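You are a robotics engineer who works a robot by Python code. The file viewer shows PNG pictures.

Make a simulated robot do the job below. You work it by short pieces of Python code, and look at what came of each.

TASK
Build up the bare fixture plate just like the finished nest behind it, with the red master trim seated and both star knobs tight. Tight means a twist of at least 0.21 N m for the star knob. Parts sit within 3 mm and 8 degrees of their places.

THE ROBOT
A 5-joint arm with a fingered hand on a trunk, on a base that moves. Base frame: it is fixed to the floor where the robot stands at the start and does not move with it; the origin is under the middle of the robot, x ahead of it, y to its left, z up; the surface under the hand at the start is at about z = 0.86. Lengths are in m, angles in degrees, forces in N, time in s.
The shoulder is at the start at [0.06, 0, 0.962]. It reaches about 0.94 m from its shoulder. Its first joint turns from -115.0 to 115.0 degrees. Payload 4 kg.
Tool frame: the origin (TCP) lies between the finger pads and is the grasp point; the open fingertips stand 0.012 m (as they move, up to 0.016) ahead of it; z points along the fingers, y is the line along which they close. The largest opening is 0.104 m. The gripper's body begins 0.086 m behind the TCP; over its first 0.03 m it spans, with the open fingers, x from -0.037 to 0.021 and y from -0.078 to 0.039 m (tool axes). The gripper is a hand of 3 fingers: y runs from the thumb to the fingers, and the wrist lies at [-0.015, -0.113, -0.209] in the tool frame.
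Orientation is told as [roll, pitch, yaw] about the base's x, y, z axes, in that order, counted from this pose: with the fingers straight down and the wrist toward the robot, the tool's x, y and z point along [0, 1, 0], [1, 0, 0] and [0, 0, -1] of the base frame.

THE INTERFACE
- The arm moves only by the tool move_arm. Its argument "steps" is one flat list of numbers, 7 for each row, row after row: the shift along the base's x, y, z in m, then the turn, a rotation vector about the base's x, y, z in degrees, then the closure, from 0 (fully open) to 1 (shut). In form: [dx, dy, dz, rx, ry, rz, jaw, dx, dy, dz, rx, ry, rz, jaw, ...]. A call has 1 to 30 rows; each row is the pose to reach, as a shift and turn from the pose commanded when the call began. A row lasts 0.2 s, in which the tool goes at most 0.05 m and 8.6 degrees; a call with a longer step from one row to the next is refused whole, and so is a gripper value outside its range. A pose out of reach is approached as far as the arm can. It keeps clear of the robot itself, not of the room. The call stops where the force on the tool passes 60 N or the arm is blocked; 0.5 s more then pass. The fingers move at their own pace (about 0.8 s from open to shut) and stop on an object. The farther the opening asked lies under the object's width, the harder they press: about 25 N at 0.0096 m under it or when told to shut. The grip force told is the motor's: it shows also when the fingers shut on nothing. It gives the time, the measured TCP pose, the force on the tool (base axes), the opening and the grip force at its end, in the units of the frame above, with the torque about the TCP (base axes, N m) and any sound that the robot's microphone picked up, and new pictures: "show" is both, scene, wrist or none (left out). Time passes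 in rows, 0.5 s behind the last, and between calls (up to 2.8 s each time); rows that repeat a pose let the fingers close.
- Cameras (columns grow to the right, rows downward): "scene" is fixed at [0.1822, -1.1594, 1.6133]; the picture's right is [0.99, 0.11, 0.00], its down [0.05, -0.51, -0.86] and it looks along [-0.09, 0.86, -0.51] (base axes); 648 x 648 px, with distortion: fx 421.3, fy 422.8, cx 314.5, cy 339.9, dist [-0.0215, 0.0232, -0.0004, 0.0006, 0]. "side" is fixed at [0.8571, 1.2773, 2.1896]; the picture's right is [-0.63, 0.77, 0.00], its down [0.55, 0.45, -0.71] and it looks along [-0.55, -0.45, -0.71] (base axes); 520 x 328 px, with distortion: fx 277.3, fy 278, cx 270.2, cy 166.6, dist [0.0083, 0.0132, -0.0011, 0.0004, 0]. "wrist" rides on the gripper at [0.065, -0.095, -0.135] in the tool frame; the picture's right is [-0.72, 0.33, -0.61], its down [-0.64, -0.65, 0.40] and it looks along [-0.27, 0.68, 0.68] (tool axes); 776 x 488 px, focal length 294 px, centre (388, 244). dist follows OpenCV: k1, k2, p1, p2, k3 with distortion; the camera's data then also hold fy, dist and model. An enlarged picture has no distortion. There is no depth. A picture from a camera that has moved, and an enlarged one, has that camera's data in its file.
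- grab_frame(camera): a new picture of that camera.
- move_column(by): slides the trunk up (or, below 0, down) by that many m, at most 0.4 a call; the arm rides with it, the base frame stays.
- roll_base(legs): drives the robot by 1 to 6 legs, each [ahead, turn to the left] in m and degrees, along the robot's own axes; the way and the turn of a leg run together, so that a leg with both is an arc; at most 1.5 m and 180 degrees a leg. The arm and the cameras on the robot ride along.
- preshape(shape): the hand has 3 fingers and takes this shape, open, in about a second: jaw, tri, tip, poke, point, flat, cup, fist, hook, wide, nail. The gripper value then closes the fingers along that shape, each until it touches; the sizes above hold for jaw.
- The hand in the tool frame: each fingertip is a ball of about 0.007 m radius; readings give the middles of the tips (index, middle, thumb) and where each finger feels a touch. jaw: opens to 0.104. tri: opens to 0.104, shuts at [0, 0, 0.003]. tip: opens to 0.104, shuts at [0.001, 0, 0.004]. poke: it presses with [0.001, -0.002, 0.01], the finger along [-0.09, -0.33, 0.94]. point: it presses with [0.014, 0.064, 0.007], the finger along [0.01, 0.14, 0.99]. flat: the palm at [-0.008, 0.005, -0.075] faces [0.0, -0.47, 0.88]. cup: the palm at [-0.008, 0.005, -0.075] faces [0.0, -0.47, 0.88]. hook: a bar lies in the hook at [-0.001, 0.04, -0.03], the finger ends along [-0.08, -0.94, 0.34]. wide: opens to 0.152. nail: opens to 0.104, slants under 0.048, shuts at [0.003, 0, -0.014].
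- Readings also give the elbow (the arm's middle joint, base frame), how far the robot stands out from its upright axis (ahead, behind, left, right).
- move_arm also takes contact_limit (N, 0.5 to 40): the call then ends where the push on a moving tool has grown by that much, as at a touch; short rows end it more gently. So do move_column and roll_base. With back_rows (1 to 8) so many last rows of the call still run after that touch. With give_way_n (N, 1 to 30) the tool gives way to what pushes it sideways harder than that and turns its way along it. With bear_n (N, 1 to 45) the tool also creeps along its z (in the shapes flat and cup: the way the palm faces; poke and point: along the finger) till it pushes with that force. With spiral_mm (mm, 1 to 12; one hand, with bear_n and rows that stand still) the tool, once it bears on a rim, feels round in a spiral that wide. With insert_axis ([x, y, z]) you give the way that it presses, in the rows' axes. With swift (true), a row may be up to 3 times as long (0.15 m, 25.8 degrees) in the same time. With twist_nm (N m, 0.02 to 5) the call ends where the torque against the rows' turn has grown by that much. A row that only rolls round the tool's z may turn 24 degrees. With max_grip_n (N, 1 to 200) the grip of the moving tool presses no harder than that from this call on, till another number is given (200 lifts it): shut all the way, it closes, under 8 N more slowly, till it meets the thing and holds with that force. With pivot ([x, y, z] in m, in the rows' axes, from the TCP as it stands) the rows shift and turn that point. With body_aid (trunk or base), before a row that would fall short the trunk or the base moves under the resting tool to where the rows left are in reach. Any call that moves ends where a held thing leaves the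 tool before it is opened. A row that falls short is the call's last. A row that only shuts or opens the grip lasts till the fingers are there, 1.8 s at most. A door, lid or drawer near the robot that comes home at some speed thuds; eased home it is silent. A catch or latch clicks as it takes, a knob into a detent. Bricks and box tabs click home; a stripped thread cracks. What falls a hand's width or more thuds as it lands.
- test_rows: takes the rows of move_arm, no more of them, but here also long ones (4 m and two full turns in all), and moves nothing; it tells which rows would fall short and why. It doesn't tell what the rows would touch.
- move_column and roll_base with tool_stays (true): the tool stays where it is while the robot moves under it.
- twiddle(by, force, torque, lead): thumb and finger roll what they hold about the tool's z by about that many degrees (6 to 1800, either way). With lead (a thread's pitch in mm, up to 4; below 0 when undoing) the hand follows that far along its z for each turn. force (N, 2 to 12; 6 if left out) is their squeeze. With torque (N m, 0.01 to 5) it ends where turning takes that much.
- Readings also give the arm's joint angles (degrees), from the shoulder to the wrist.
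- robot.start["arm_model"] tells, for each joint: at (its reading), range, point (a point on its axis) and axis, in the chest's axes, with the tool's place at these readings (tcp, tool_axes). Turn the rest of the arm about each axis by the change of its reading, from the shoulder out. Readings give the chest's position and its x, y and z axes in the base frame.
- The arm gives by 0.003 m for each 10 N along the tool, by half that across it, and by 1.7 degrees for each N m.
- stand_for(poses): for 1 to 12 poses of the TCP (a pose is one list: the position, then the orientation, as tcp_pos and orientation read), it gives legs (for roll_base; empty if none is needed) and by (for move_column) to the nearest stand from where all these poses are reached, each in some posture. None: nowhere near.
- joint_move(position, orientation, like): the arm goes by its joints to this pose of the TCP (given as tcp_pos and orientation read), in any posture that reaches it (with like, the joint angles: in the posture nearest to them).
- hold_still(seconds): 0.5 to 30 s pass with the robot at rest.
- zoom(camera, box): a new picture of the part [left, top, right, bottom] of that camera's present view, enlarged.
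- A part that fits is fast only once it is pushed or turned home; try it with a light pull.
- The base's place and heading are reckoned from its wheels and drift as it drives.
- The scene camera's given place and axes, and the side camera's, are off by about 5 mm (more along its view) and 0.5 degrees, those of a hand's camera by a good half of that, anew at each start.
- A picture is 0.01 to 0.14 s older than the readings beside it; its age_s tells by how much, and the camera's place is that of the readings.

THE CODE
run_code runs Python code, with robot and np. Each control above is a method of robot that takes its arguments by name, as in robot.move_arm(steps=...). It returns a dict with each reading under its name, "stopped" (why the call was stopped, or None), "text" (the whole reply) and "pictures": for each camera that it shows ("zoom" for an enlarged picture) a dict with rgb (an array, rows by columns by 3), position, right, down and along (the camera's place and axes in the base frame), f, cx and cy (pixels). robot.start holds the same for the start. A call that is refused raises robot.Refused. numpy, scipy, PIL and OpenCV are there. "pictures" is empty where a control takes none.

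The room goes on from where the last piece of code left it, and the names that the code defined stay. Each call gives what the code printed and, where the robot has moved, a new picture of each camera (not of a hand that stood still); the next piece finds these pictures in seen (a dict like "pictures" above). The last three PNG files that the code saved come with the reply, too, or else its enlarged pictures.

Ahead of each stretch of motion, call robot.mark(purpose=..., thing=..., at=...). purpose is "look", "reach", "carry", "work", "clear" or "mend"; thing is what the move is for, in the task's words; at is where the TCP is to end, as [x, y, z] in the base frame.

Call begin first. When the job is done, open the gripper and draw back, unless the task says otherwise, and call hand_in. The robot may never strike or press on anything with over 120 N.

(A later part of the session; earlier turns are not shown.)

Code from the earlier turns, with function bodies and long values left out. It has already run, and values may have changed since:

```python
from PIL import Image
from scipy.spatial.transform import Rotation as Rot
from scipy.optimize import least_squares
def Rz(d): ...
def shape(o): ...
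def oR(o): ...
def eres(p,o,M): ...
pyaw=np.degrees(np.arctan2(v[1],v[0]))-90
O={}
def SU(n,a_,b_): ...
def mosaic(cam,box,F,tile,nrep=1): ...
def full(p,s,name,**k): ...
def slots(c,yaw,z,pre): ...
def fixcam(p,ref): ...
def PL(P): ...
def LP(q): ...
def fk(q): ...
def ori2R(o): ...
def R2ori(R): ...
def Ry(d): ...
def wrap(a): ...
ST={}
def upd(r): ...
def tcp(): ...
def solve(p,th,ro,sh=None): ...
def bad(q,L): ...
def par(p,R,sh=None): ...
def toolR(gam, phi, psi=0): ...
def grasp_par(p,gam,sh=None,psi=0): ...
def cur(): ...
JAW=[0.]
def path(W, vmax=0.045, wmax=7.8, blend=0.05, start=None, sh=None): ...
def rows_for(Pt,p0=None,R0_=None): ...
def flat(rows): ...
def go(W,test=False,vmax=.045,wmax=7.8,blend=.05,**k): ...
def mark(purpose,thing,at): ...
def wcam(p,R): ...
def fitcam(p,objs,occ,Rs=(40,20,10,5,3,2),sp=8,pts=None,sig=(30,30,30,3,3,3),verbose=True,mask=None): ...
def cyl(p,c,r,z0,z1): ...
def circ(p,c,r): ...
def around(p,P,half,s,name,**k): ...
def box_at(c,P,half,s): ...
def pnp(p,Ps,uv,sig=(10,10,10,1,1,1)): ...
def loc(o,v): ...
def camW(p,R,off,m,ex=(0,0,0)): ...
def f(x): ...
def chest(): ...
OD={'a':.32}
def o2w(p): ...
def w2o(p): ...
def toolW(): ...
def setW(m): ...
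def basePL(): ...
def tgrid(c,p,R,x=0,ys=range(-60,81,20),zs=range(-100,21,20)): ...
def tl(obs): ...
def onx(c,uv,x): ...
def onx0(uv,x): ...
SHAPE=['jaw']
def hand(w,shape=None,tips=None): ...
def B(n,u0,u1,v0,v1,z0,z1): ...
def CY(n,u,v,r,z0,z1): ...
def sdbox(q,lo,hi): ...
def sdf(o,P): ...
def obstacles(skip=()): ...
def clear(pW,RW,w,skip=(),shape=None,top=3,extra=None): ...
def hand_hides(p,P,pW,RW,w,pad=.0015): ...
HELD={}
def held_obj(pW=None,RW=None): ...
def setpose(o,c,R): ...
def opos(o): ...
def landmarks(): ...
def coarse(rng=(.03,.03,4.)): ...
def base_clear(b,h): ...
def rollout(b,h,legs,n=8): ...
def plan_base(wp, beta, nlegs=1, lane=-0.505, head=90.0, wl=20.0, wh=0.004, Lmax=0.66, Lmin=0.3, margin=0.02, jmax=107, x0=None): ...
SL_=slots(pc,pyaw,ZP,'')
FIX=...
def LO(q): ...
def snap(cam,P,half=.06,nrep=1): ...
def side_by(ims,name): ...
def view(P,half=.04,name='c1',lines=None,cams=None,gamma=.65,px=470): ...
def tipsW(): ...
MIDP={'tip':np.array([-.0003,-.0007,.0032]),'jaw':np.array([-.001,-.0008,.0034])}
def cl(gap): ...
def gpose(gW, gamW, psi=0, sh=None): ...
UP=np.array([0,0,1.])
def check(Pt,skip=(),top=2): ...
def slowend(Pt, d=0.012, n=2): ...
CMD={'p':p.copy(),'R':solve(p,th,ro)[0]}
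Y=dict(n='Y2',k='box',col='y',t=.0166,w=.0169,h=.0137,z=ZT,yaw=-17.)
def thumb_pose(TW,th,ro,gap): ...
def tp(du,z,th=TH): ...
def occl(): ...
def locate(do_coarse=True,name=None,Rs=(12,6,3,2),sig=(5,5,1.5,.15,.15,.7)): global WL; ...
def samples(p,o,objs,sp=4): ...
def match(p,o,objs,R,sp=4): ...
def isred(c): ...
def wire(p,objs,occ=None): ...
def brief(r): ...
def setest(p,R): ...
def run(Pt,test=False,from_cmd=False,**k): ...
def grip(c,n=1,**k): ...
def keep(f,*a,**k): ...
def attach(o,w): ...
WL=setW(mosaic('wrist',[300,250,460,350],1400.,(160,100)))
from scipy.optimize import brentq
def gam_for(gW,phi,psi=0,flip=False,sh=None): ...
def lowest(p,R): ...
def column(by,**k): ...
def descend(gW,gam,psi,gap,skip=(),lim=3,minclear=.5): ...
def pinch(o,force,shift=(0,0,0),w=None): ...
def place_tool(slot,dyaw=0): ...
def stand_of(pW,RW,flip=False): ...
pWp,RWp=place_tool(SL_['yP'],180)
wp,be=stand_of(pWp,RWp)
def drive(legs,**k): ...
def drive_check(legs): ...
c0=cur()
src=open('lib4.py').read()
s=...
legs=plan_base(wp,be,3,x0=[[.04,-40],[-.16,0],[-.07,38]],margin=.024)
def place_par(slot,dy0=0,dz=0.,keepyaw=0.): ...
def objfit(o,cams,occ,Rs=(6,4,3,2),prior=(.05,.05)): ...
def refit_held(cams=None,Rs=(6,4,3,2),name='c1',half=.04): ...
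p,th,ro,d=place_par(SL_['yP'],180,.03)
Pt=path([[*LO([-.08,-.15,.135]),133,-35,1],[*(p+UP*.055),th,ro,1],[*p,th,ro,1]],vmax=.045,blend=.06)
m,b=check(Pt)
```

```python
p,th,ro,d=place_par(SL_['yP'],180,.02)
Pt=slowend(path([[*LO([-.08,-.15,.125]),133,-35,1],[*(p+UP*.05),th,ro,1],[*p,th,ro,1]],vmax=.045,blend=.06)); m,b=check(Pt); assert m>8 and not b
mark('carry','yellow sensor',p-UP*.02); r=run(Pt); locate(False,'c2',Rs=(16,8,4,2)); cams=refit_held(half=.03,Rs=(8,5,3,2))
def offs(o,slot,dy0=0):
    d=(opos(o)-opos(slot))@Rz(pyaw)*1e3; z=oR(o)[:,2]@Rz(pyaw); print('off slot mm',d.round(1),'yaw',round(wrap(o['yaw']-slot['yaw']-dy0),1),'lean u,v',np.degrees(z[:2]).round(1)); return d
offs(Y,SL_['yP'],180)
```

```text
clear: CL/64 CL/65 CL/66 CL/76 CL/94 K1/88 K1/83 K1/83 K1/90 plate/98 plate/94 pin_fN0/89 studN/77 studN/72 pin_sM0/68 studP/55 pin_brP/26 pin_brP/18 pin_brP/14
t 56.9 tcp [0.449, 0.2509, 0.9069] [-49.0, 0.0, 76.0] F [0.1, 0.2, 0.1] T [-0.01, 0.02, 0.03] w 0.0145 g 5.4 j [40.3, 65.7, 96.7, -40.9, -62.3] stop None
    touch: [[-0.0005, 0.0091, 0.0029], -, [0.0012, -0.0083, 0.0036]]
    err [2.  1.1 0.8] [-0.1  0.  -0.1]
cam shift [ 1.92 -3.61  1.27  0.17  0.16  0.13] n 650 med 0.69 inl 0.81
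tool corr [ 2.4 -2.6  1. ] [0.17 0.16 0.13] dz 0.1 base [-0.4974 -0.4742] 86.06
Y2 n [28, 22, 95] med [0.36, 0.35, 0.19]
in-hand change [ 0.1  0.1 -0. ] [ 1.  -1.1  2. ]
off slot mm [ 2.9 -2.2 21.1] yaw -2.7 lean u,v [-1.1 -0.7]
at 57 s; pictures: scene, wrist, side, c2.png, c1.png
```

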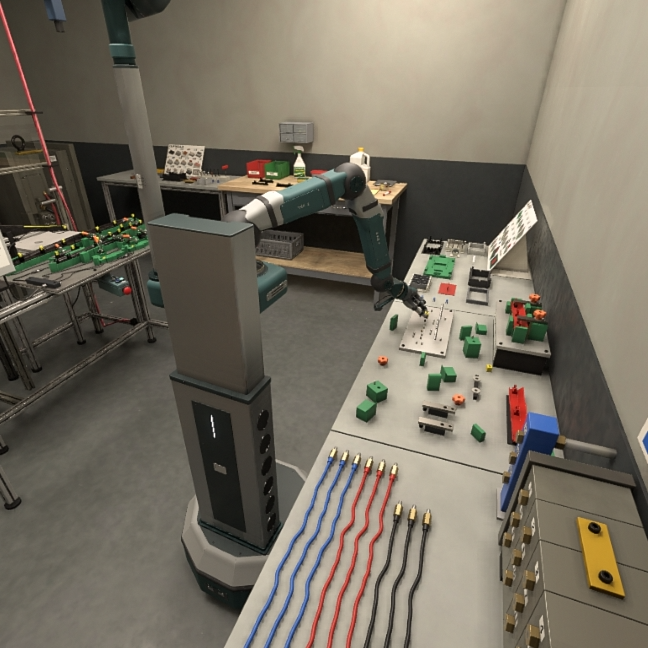

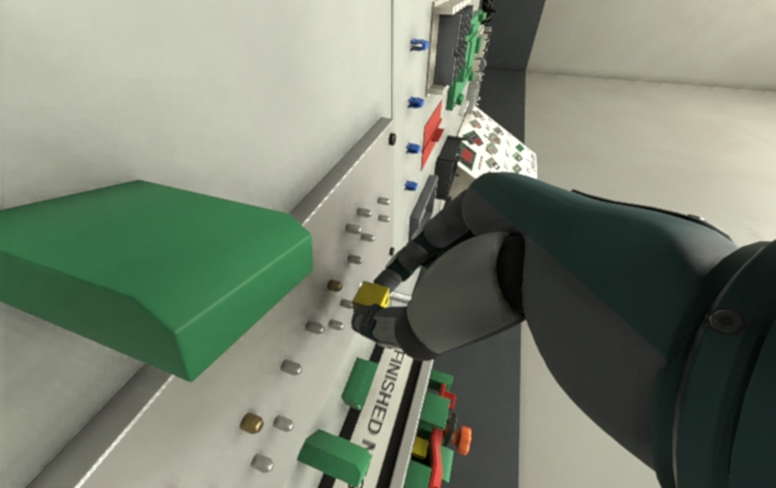

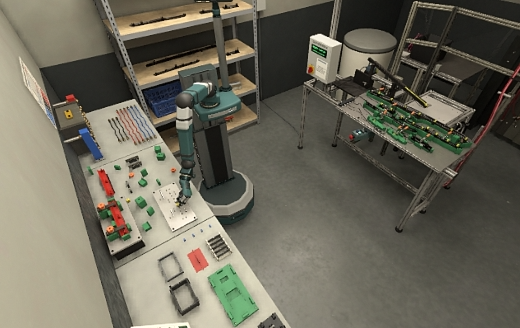

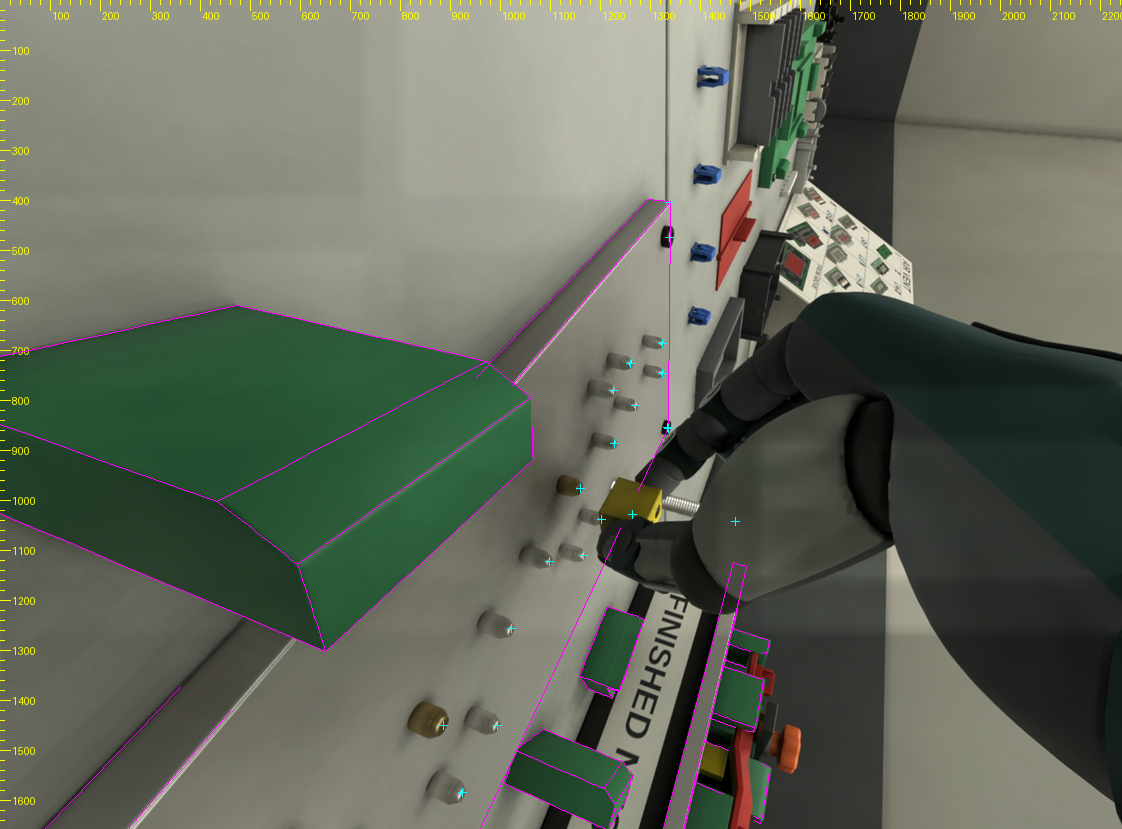

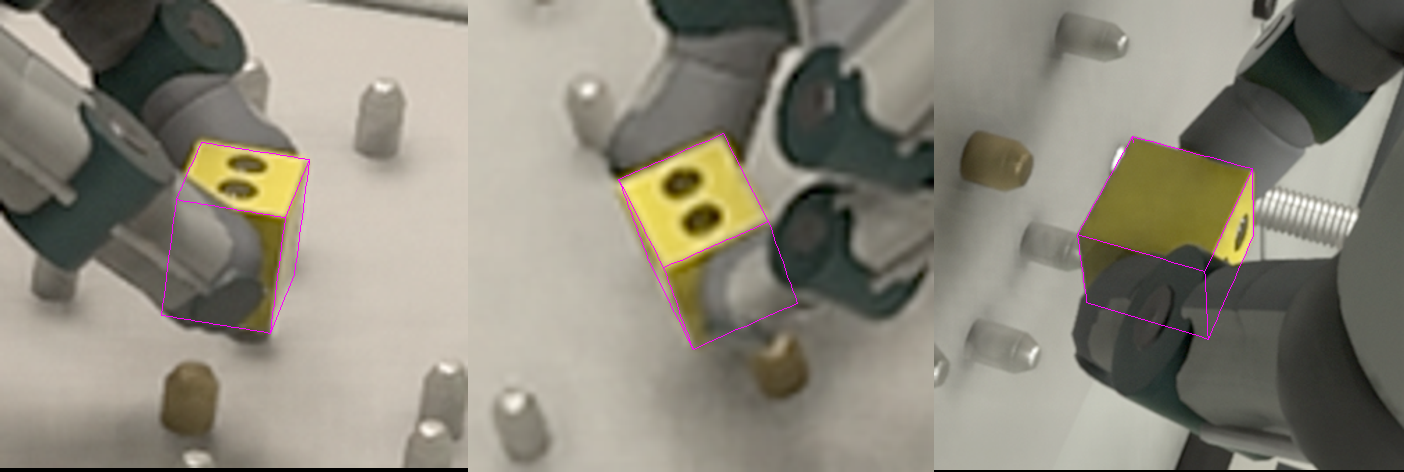

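```python
def near(slot,dy0,dz,keepyaw=0.,lim=3,skip=()):
    p,th,ro,d=place_par(slot,dy0,dz,keepyaw); c0=cur(); t=np.r_[p,th,ro]; h=c0[2]-p[2]; n=max(int(abs(h)/.005),1)+1; Pt=[]
    for i in range(1,n+1):
        s=i/n; w=c0+(t-c0)*min(1,s*1.6); w[2]=c0[2]-h*s; Pt.append([*w,JAW[0]])
    Pt=np.array(Pt); m,b=check(Pt,skip); assert not b; print('yaw left',round(d,1)); return run(Pt,contact_limit=lim)
def measure(slot,dy0=0,half=.03,name='c1'):
    locate(False,Rs=(10,5,3,2)); refit_held(half=half,Rs=(6,4,3,2),name=name); return offs(HELD['o'],slot,dy0)
r=near(SL_['yP'],180,.0105); measure(SL_['yP'],180)
```

```text
clear: pin_brP/11 pin_brP/10 pin_brP/8
yaw left -2.5
t 57.9 tcp [0.4467, 0.253, 0.8946] [-47.9, 0.4, 76.1] F [0.4, -0.6, -0.6] T [0.01, -0.02, 0.0] w 0.0145 g 6.0 j [40.1, 67.2, 95.1, -39.6, -61.9] stop None
    touch: [[0.0001, 0.0089, 0.0031], -, [0.0016, -0.0076, 0.0024]]
    err [ 1.3 -0.1 -1.2] [ 0.2 -0.1 -0.1]
cam shift [-0.09 -0.22 -1.17  0.2   0.12 -0.03] n 568 med 0.67 inl 0.79
tool corr [-0.1 -0.2 -1.3] [ 0.2   0.12 -0.03] dz -1.2 base [-0.4978 -0.4741] 86.02
Y2 n [26, 20, 94] med [0.53, 0.67, 0.22]
in-hand change [ 0.  -0.1 -0.1] [ 0.4  0.  -0. ]
off slot mm [ 0.2 -0.3  8.8] yaw -2.9 lean u,v [0.  0.2]
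at 58 s; pictures: scene, wrist, side, c1.png
```

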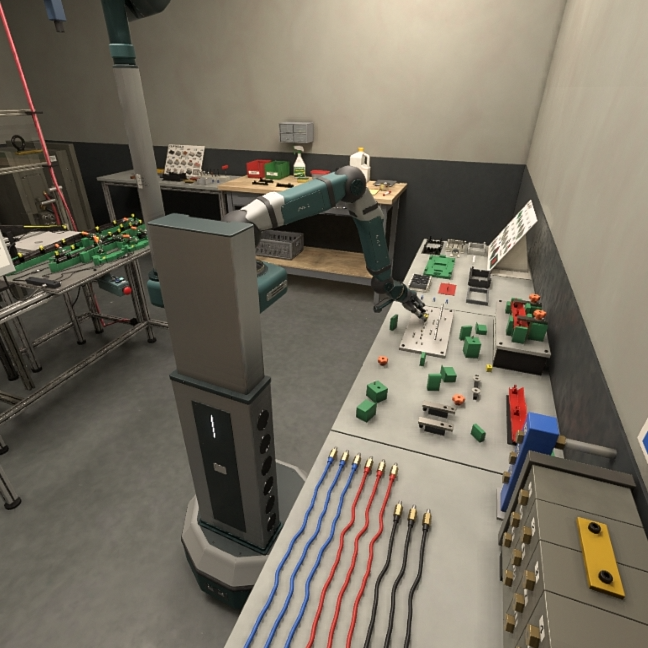

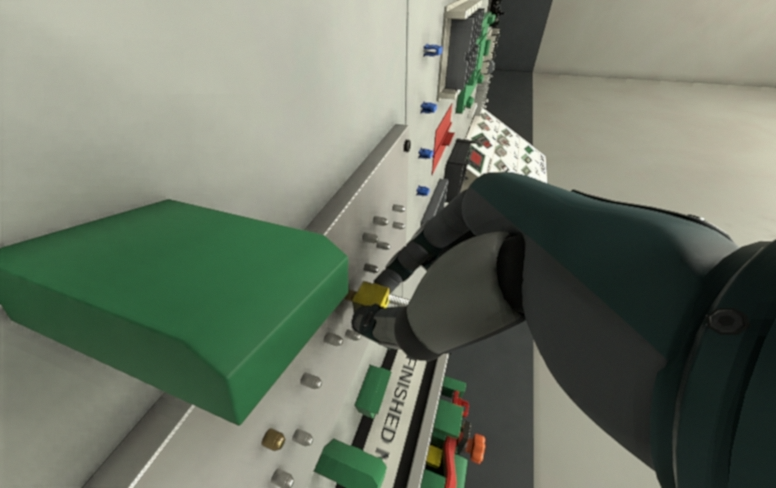

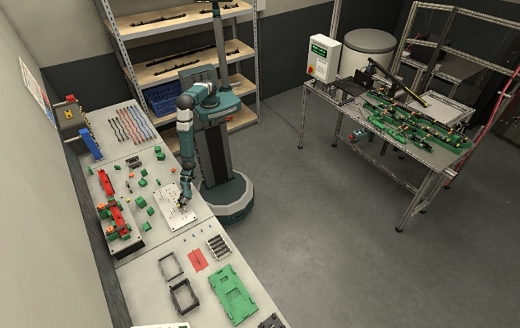

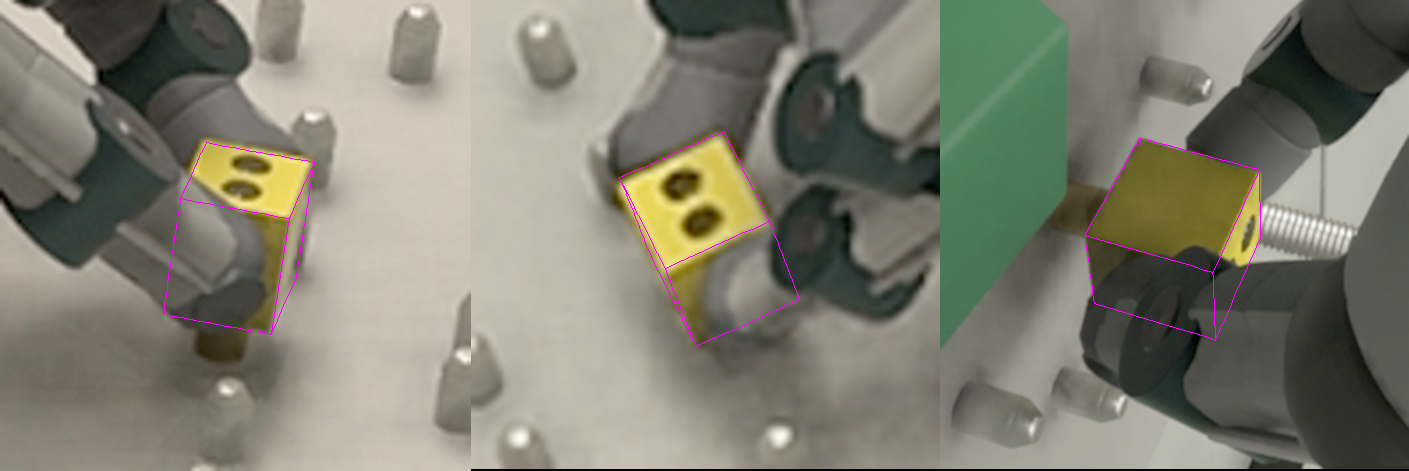

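```python
def push(depth,lim,step=.0015,lat=(0,0),**k):
    c0=cur(); n=max(int(np.ceil(depth/step)),1); l=Rz(pyaw-OD['a'])@[lat[0],lat[1],0]
    Pt=np.array([[*(c0[:3]+l-UP*depth*i/n),c0[3],c0[4],JAW[0]] for i in range(1,n+1)]); return run(Pt,contact_limit=lim,**k)
pW,RW=toolW(); print(clear(pW-UP*.009,RW,.0165,skip=('Y2',),top=5))
mark('work','yellow sensor',tcp()[0]-UP*.009); r=push(.0095,4,lat=(-.0002,.0003)); measure(SL_['yP'],180)
```

```text
[(2.6, 'pin_sM1', 41), (3.1, 'plate', 0), (3.2, 'pin_brP', 0), (6.6, 'pin_sP0', 0), (7.1, 'pin_fP0', 5)]
t 59.8 tcp [0.4457, 0.2537, 0.8857] [-47.9, 0.3, 76.1] F [1.0, 0.3, 3.3] T [0.0, -0.03, 0.01] w 0.0144 g 10.9 j [40.0, 68.6, 94.2, -40.2, -61.8] stop None
    touch: [[0.0, 0.0089, 0.0043], -, [0.0015, -0.0088, 0.0028]]
    heard: snap
    err [-0.1  0.  -0.3] [ 0.2 -0.1 -0.1]
cam shift [-0.09 -0.46  1.46  0.06  0.14  0.12] n 604 med 0.84 inl 0.77
tool corr [-0.3 -0.2  1.1] [0.06 0.14 0.12] dz -0.1 base [-0.497  -0.4755] 86.13
Y2 n [22, 19, 34] med [0.72, 0.3, 0.19]
in-hand change [-0.2 -0.3 -0.4] [-3.7  2.6 -2.9]
off slot mm [-0.5 -0.4  0.6] yaw 1.8 lean u,v [ 2.6 -0.3]
at 60 s; pictures: scene, wrist, side, c1.png
```

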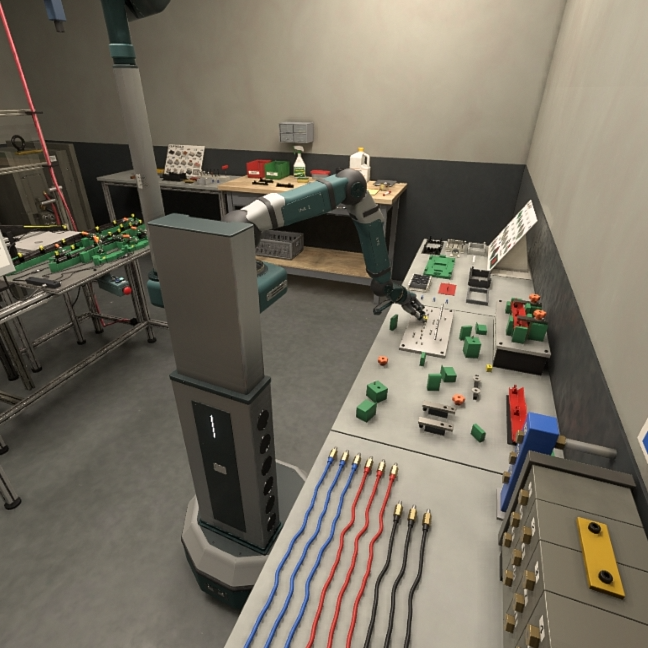

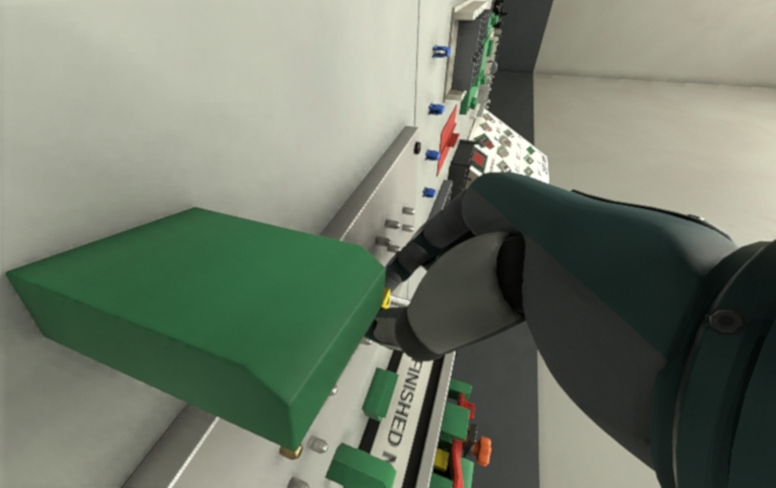

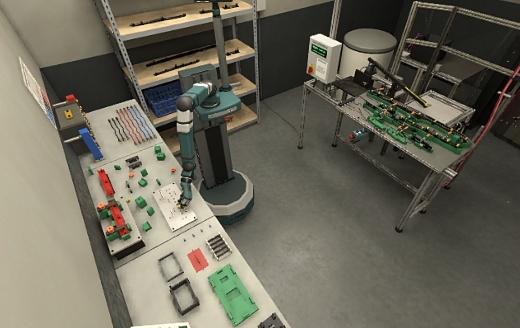

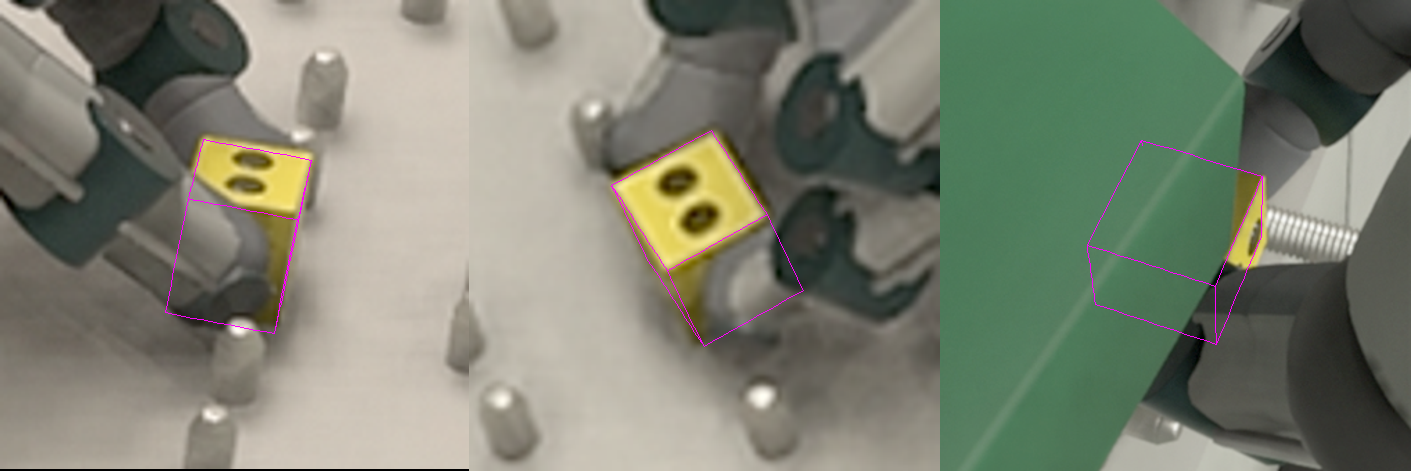

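```python
def pull(d=.0025,lim=5):
    r=upd(robot.move_arm(steps=[0,0,d*.5,0,0,0,JAW[0],0,0,d,0,0,0,JAW[0],0,0,d,0,0,0,JAW[0]],contact_limit=lim)); brief(r); CMD.clear(); return r
r=pull()
s=SL_['yP']; view(loc(s,[0,0,.008]),.025,'c1',lambda c:wire(c,[s]),cams=[snap('scene',opos(s),.03),snap('side',opos(s),.03)])
```

```text
t 60.6 tcp [0.4457, 0.2537, 0.886] [-47.9, 0.4, 76.1] F [3.5, -0.5, -0.4] T [0.01, -0.01, 0.01] w 0.0144 g 12.1 j [40.0, 68.4, 94.4, -40.1, -61.8] stop None
    touch: [[-0.0009, 0.0085, 0.0027], -, [0.0011, -0.0081, 0.0029]]
at 61 s; pictures: scene, wrist, side, c1.png
```

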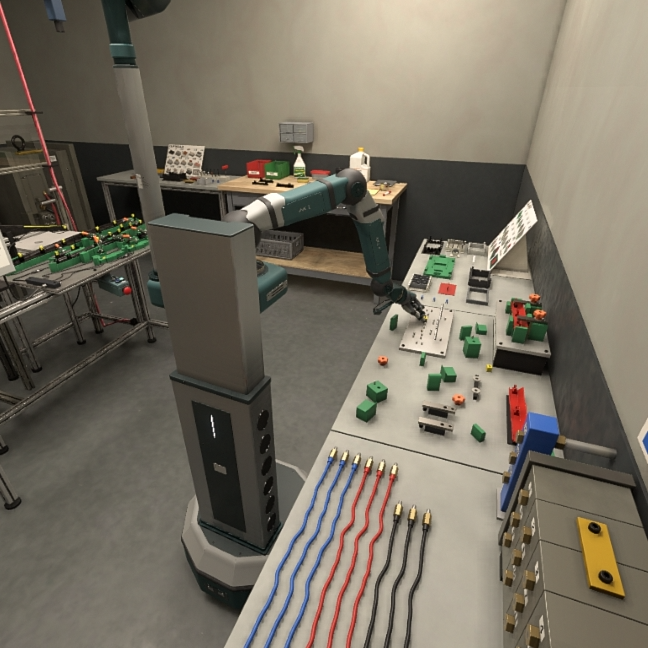

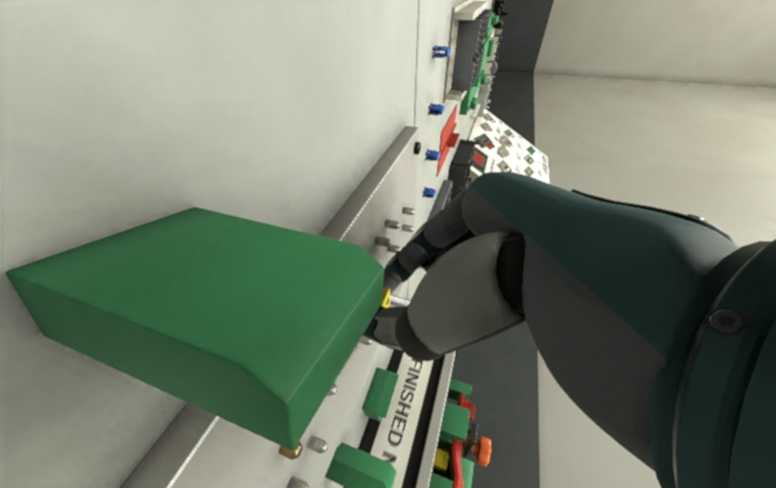

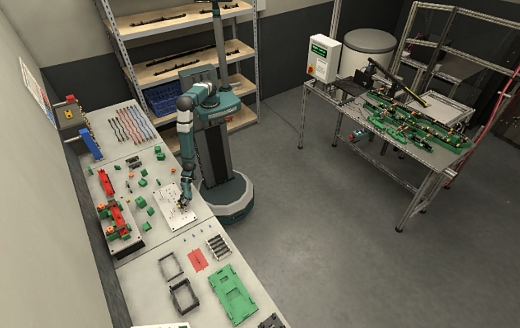

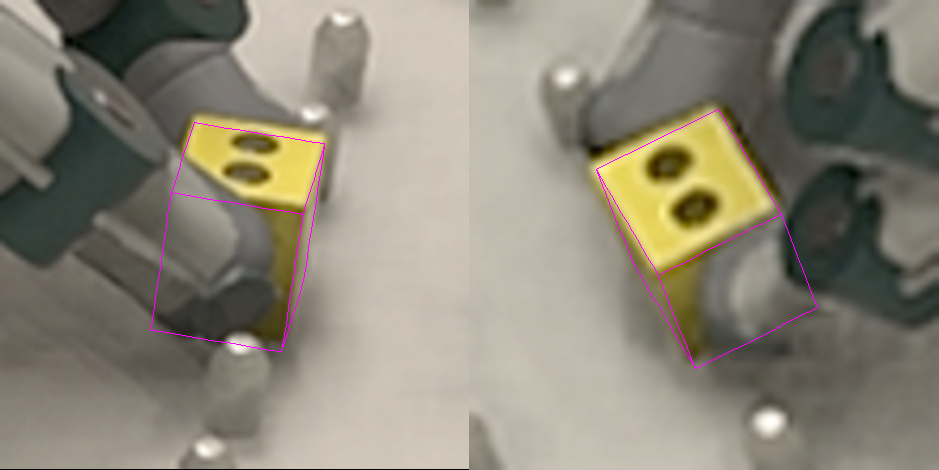

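```python
def seat(o,slot,key):
    n=o['n']; o.update({k:v for k,v in slot.items() if k!='n'}); o['rx']=o['ry']=0; HELD.clear()
    for k in [k for k in FIX if k.startswith('pin_'+key)]: FIX.pop(k)
seat(Y,SL_['yP'],'brP')
FIX['riser']=B('riser',.220,.3595,-.164,.164,0,.07); FIX['nplate']=B('nplate',.2155,.3645,-.1695,.1695,.07,.085)
o=O['Y1']
for dg,psi in((0,0),(0,-6),(-6,0),(-10,0),(-10,-5),(-14,0)):
    p,th,ro,phi=gpose(loc(o,[0,0,.0115]),o['yaw']+dg,psi); R,q,L,az=solve(p,th,ro); print(dg,psi,round(phi,1),bad(q,L),round(L,3),clear(o2w(p),Rz(OD['a'])@R,.03,skip=('table',),top=4))
```

```text
0 0 4.2 [] 0.65 [(2.0, 'nplate', 18), (7.6, 'Y1', 0), (8.3, 'riser', 14), (36.2, 'nest', 20)]
0 -6 4.8 [] 0.634 [(4.2, 'nplate', 17), (7.6, 'Y1', 0), (10.0, 'riser', 14), (39.5, 'nest', 16)]
-6 0 8.6 [] 0.647 [(7.6, 'Y1', 41), (10.5, 'nplate', 15), (15.8, 'riser', 10), (45.1, 'nest', 17)]
-10 0 11.7 [] 0.643 [(7.4, 'Y1', 41), (15.9, 'nplate', 14), (18.5, 'riser', 0), (49.3, 'wrail', 25)]
-10 -5 13.0 [] 0.63 [(7.3, 'Y1', 41), (17.0, 'nplate', 13), (18.5, 'riser', 0), (47.4, 'wrail', 25)]
-14 0 14.9 [] 0.639 [(7.0, 'Y1', 41), (20.0, 'riser', 0), (21.3, 'nplate', 14), (46.7, 'wrail', 25)]
at 61 s; pictures: none, as the robot has not moved
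```

```python
def wp_(P,th,ro,j): return [*P,th,ro,j]
o=O['Y1']; GP_=dict(g=loc(o,[0,0,.0118]),gam=o['yaw']-6,psi=-2,gap=.03)
p,th,ro,phi=gpose(GP_['g'],GP_['gam'],GP_['psi']); c0=cur(); ev=Rz(pyaw+90-OD['a'])@[1,0,0]; eu=Rz(pyaw-OD['a'])@[1,0,0]; j1=cl(.0205); j2=cl(.03)
mark('clear','yellow sensor',c0[:3]+UP*.03); keep(grip,j1)
Pt=np.r_[[wp_(c0[:3]+UP*.006,*c0[3:],j1)],slowend(path([wp_(c0[:3]+UP*.05,*c0[3:],j1),wp_(LO([-.01,-.08,.14]),132,-35,j2),wp_(LO([.15,-.215,.115]),140,ro,j2),wp_(p+UP*.024-ev*.008,th,ro,j2)],blend=.05,start=np.r_[c0[:3]+UP*.006,c0[3:],j1]))]
m,b=check(Pt); assert not b
mark('reach','second yellow sensor',p); r=run(Pt); locate(False,Rs=(16,8,4,2))
```

```text
t 61.5 tcp [0.445, 0.254, 0.8869] [-47.8, 0.5, 76.1] F [0.3, -0.1, 0.2] T [-0.02, -0.01, -0.03] w 0.0193 g 0.2 j [40.0, 68.4, 94.6, -40.2, -61.8] stop None
    mean force: [1.4, -0.01, -0.15]
    tips [[-0.0003, 0.0162, 0.003], [-0.0088, -0.0031, -0.0596], [0.0006, -0.0152, 0.003]]
clear: Y2/-0 Y2/18 Y2/49 studN/62 studN/49 studN/47 studN/41 studN/37 studN/39 studN/52 studN/72 CH/72 CH/66 CH/70 nplate/51 nplate/28 nplate/21 Y1/18 Y1/17
t 65.6 tcp [0.6099, -0.0348, 0.9001] [8.8, -2.0, -10.7] F [-1.6, -0.2, -0.2] T [0.01, 0.03, -0.01] w 0.0289 g 0.0 j [70.8, 73.9, 63.1, 3.1, 14.0] stop None
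    err [-0.7  1.   0.2] [-0.2  0.   0. ]
cam shift [-3.54  0.37 -0.22  0.09 -0.03 -0.26] n 592 med 0.59 inl 0.76
tool corr [-3.7 -0.8 -0.3] [ 0.09 -0.03 -0.26] dz -0.4 base [-0.5016 -0.4729] 85.88
at 66 s; pictures: scene, wrist, side, 386_zoom.png, 387_zoom.png, 388_zoom.png
```

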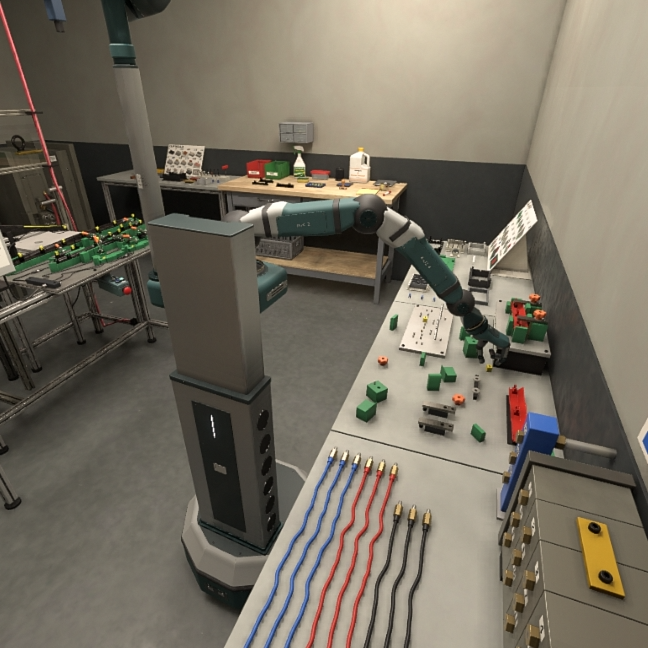

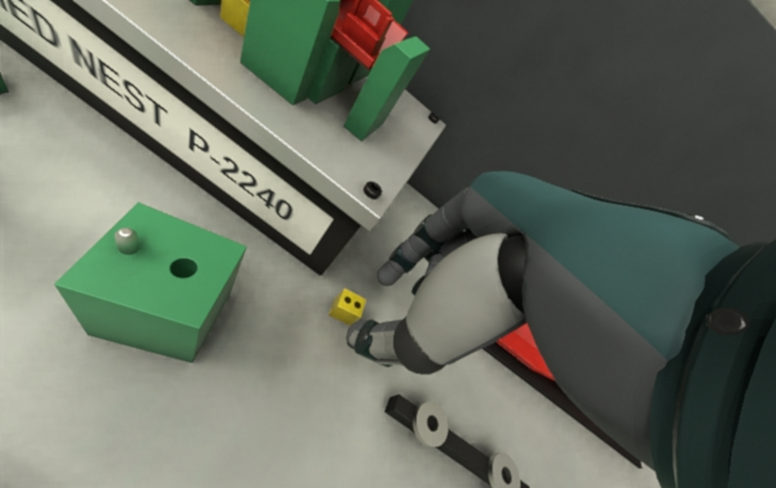

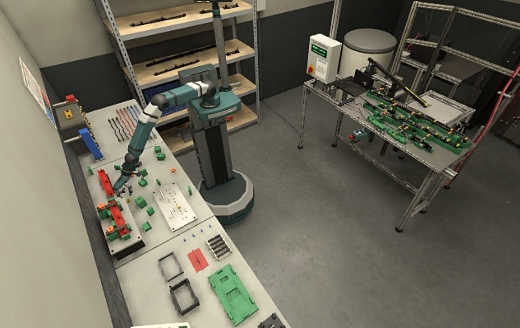

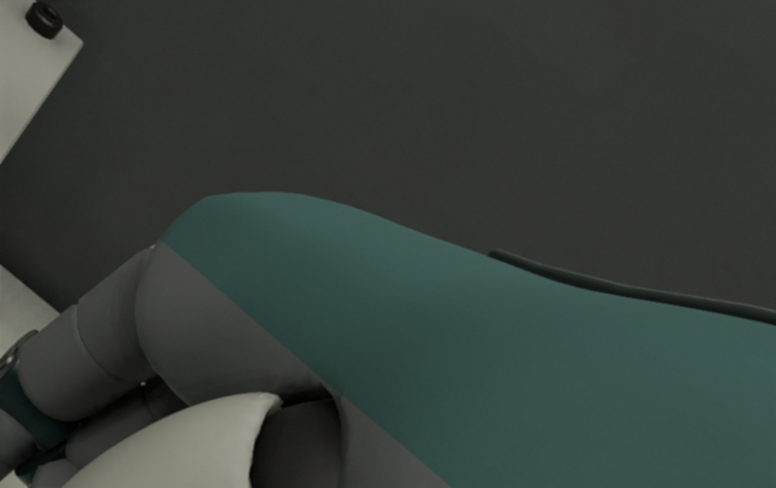

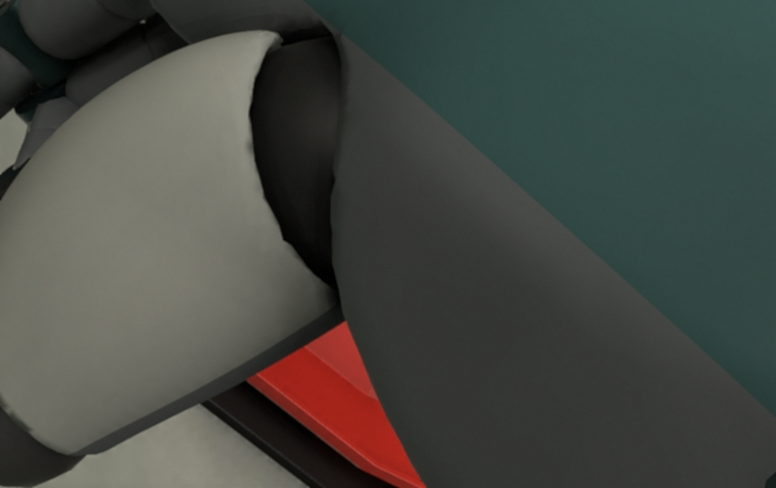

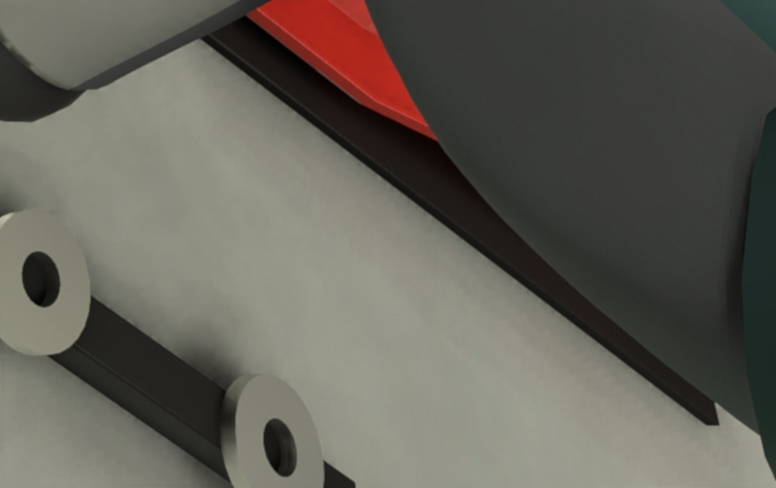

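```python
def take(o,G_,force,w,skip=(),minclear=.5,name='c1',half=.03):
    r=descend(G_['g'],G_['gam'],G_['psi'],G_['gap'],skip,minclear=minclear); assert not r['stopped']
    locate(False,Rs=(10,5,3,2)); pW,RW=toolW(); d=G_['g']-(pW+RW@MIDP[SHAPE[0]]); print('pinch off target',(d@RW*1e3).round(1)); assert np.linalg.norm(d)<.004
    d[2]*=.6; r=pinch(o,force,Rz(-OD['a'])@d,w); assert abs(r['gripper_width']-w)<.005
    locate(False,Rs=(10,5,3,2)); refit_held(half=half,name=name); return r
take(o,GP_,12,.0137)
pWp,RWp=place_tool(SL_['yN'],0); wp,be=stand_of(pWp,RWp); print(wp,be,clear(pWp,RWp,.022,skip=('Y1',),top=4))
legs=plan_base(wp,be,1); legs2=plan_base(wp,be,2)
```

```text
clear: Y1/10 Y1/8 table/4
t 67.1 tcp [0.6146, -0.0279, 0.8784] [9.1, -2.1, -10.1] F [-0.2, 0.6, -0.7] T [-0.01, -0.01, 0.0] w 0.0289 g 0.0 j [70.3, 78.4, 58.0, 3.6, 14.1] stop None
    err [-1.5  0.1  2.2] [ 0.3 -0.1 -0.2]
cam shift [ 0.65  0.35  0.32  0.03 -0.04 -0.21] n 568 med 0.98 inl 0.72
tool corr [0.5 0.2 0.3] [ 0.03 -0.04 -0.21] dz -0.0 base [-0.5023 -0.4701] 85.67
pinch off target [-0.4 -0.1  1. ]
t 68.8 tcp [0.6151, -0.029, 0.8764] [9.0, -2.1, -10.1] F [-0.1, -0.1, -0.1] T [0.0, -0.01, 0.0] w 0.0084 g 12.4 j [70.3, 78.5, 57.9, 3.7, 14.0] stop None
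    mean force: [0.08, -0.01, 0.41]
    touch: [[0.0008, 0.0047, 0.0037], -, [0.0012, -0.0086, 0.0023]]
    err [-0.3 -0.6  0.2] [ 0.1 -0.1 -0.1]
    tips [[0.0009, 0.0108, 0.004], [-0.008, -0.0039, -0.0537], [0.0, -0.0144, 0.0029]]
Traceback (most recent call last):
  File "code67", line 7, in <module>
    take(o,GP_,12,.0137)
    ~~~~^^^^^^^^^^^^^^^^
  File "code67", line 5, in take
    d[2]*=.6; r=pinch(o,force,Rz(-OD['a'])@d,w); assert abs(r['gripper_width']-w)<.005
                                                        ^^^^^^^^^^^^^^^^^^^^^^^^^^^^^^
AssertionError
at 69 s; pictures: scene, wrist, side, 400_zoom.png, 401_zoom.png, 402_zoom.png
```

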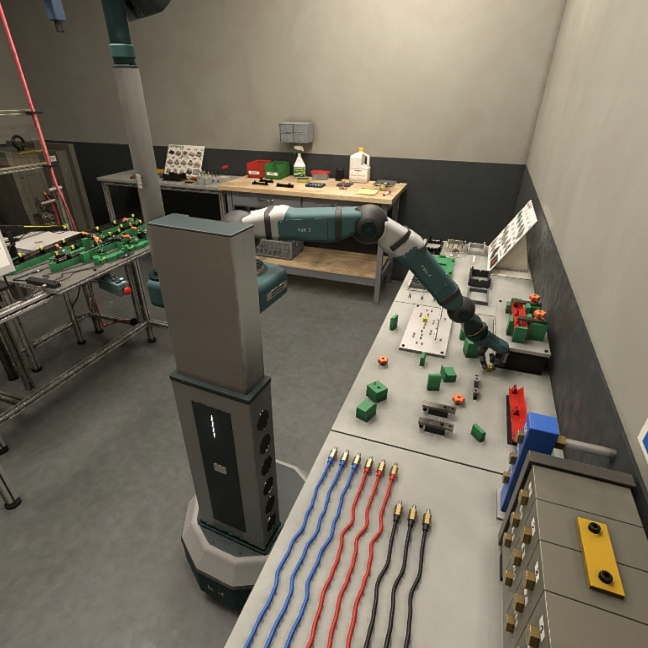

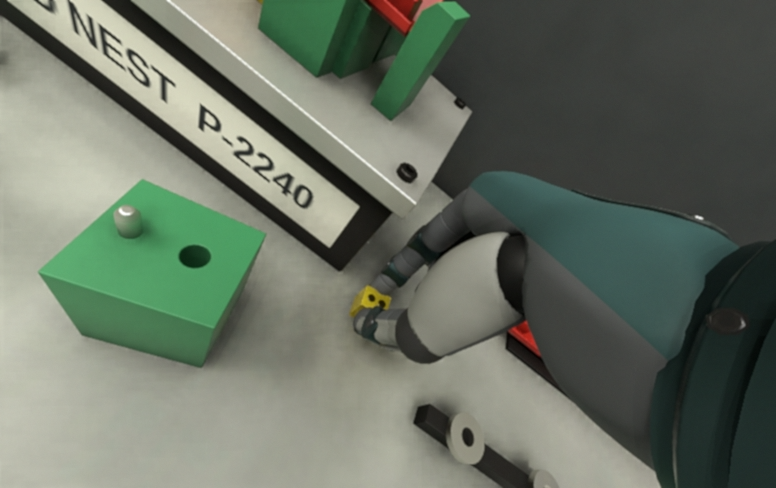

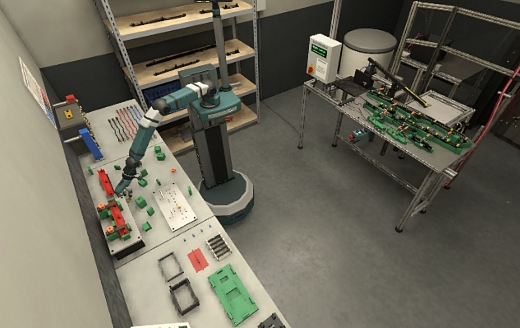

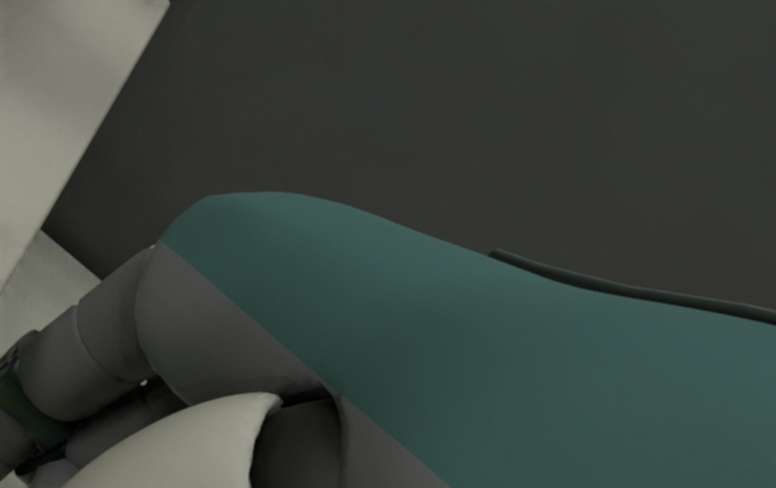

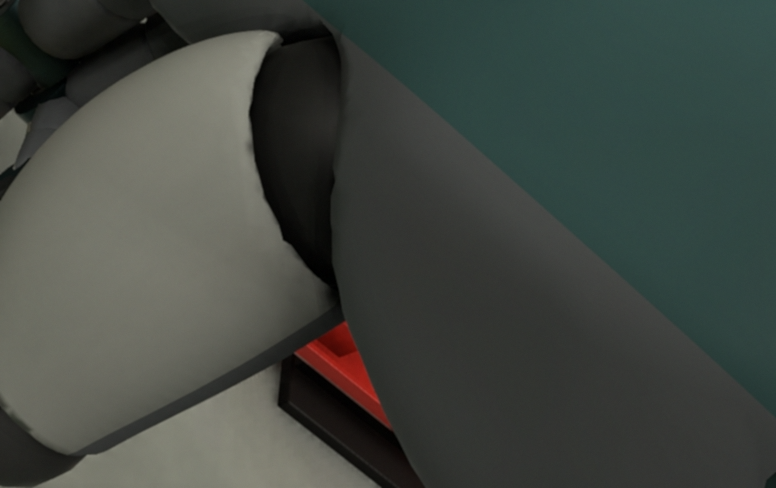

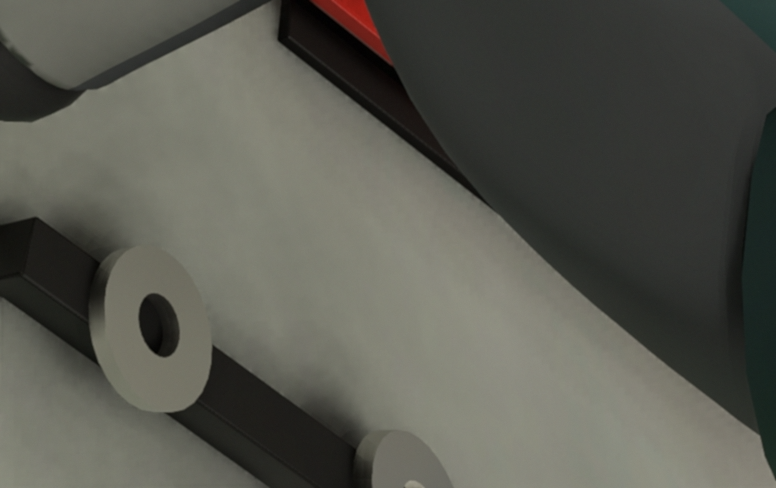

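```python
_loc0=locate
def locate(*a,**k):
    Image.new('RGB',(8,8)).save('c0.png'); return _loc0(*a,**k)
def tipgap():
    t=np.array(ST['fingertips']); return float(t[0,1]-t[2,1]-.0115)
def take(o,G_,force,w,skip=(),minclear=.5,name='c1',half=.03):
    r=descend(G_['g'],G_['gam'],G_['psi'],G_['gap'],skip,minclear=minclear); assert not r['stopped']
    locate(False,Rs=(10,5,3,2)); pW,RW=toolW(); d=G_['g']-(pW+RW@MIDP[SHAPE[0]]); print('pinch off target',(d@RW*1e3).round(1)); assert np.linalg.norm(d)<.004
    d[2]*=.6; r=pinch(o,force,Rz(-OD['a'])@d,w); HELD['w']=tipgap()-.002; assert abs(tipgap()-w)<.005 and r['grasp_force']>3
    locate(False,Rs=(10,5,3,2)); refit_held(half=half,name=name); return r
HELD['w']=.012; locate(False,Rs=(10,5,3,2)); refit_held(half=.03)
pWp,RWp=place_tool(SL_['yN'],0); wp,be=stand_of(pWp,RWp); print(wp,be,clear(pWp,RWp,.022,skip=('Y1',),top=4))
legs=plan_base(wp,be,1); legs2=plan_base(wp,be,2)
```

```text
cam shift [ 0.72 -1.22  1.08  0.14  0.32  0.18] n 506 med 0.69 inl 0.72
tool corr [ 0.3 -0.6  0.4] [0.14 0.32 0.18] dz 0.4 base [-0.5012 -0.4728] 85.85
Y1 n [47, 21, 86] med [0.8, 0.48, 0.41]
in-hand change [ 0.7 -1.3  0.4] [ 1.  -0.1 -0.6]
[-0.1465 -0.0736  0.225 ] 4.0222753239705185 [(4.6, 'plate', 41), (5.1, 'pin_bN0', 0), (6.9, 'pin_brN', 41), (7.4, 'pin_bN1', 0)]
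legs [[0.3145, 7.65]] end [-0.499 -0.159] 93.5 wrist r 0.357 clear 0.027 cost 0.33
legs [[0.1512, 6.65], [0.163, -1.74]] end [-0.504 -0.159] 90.8 wrist r 0.359 clear 0.026 cost 0.32
at 69 s; pictures: c0.png, c1.png
```

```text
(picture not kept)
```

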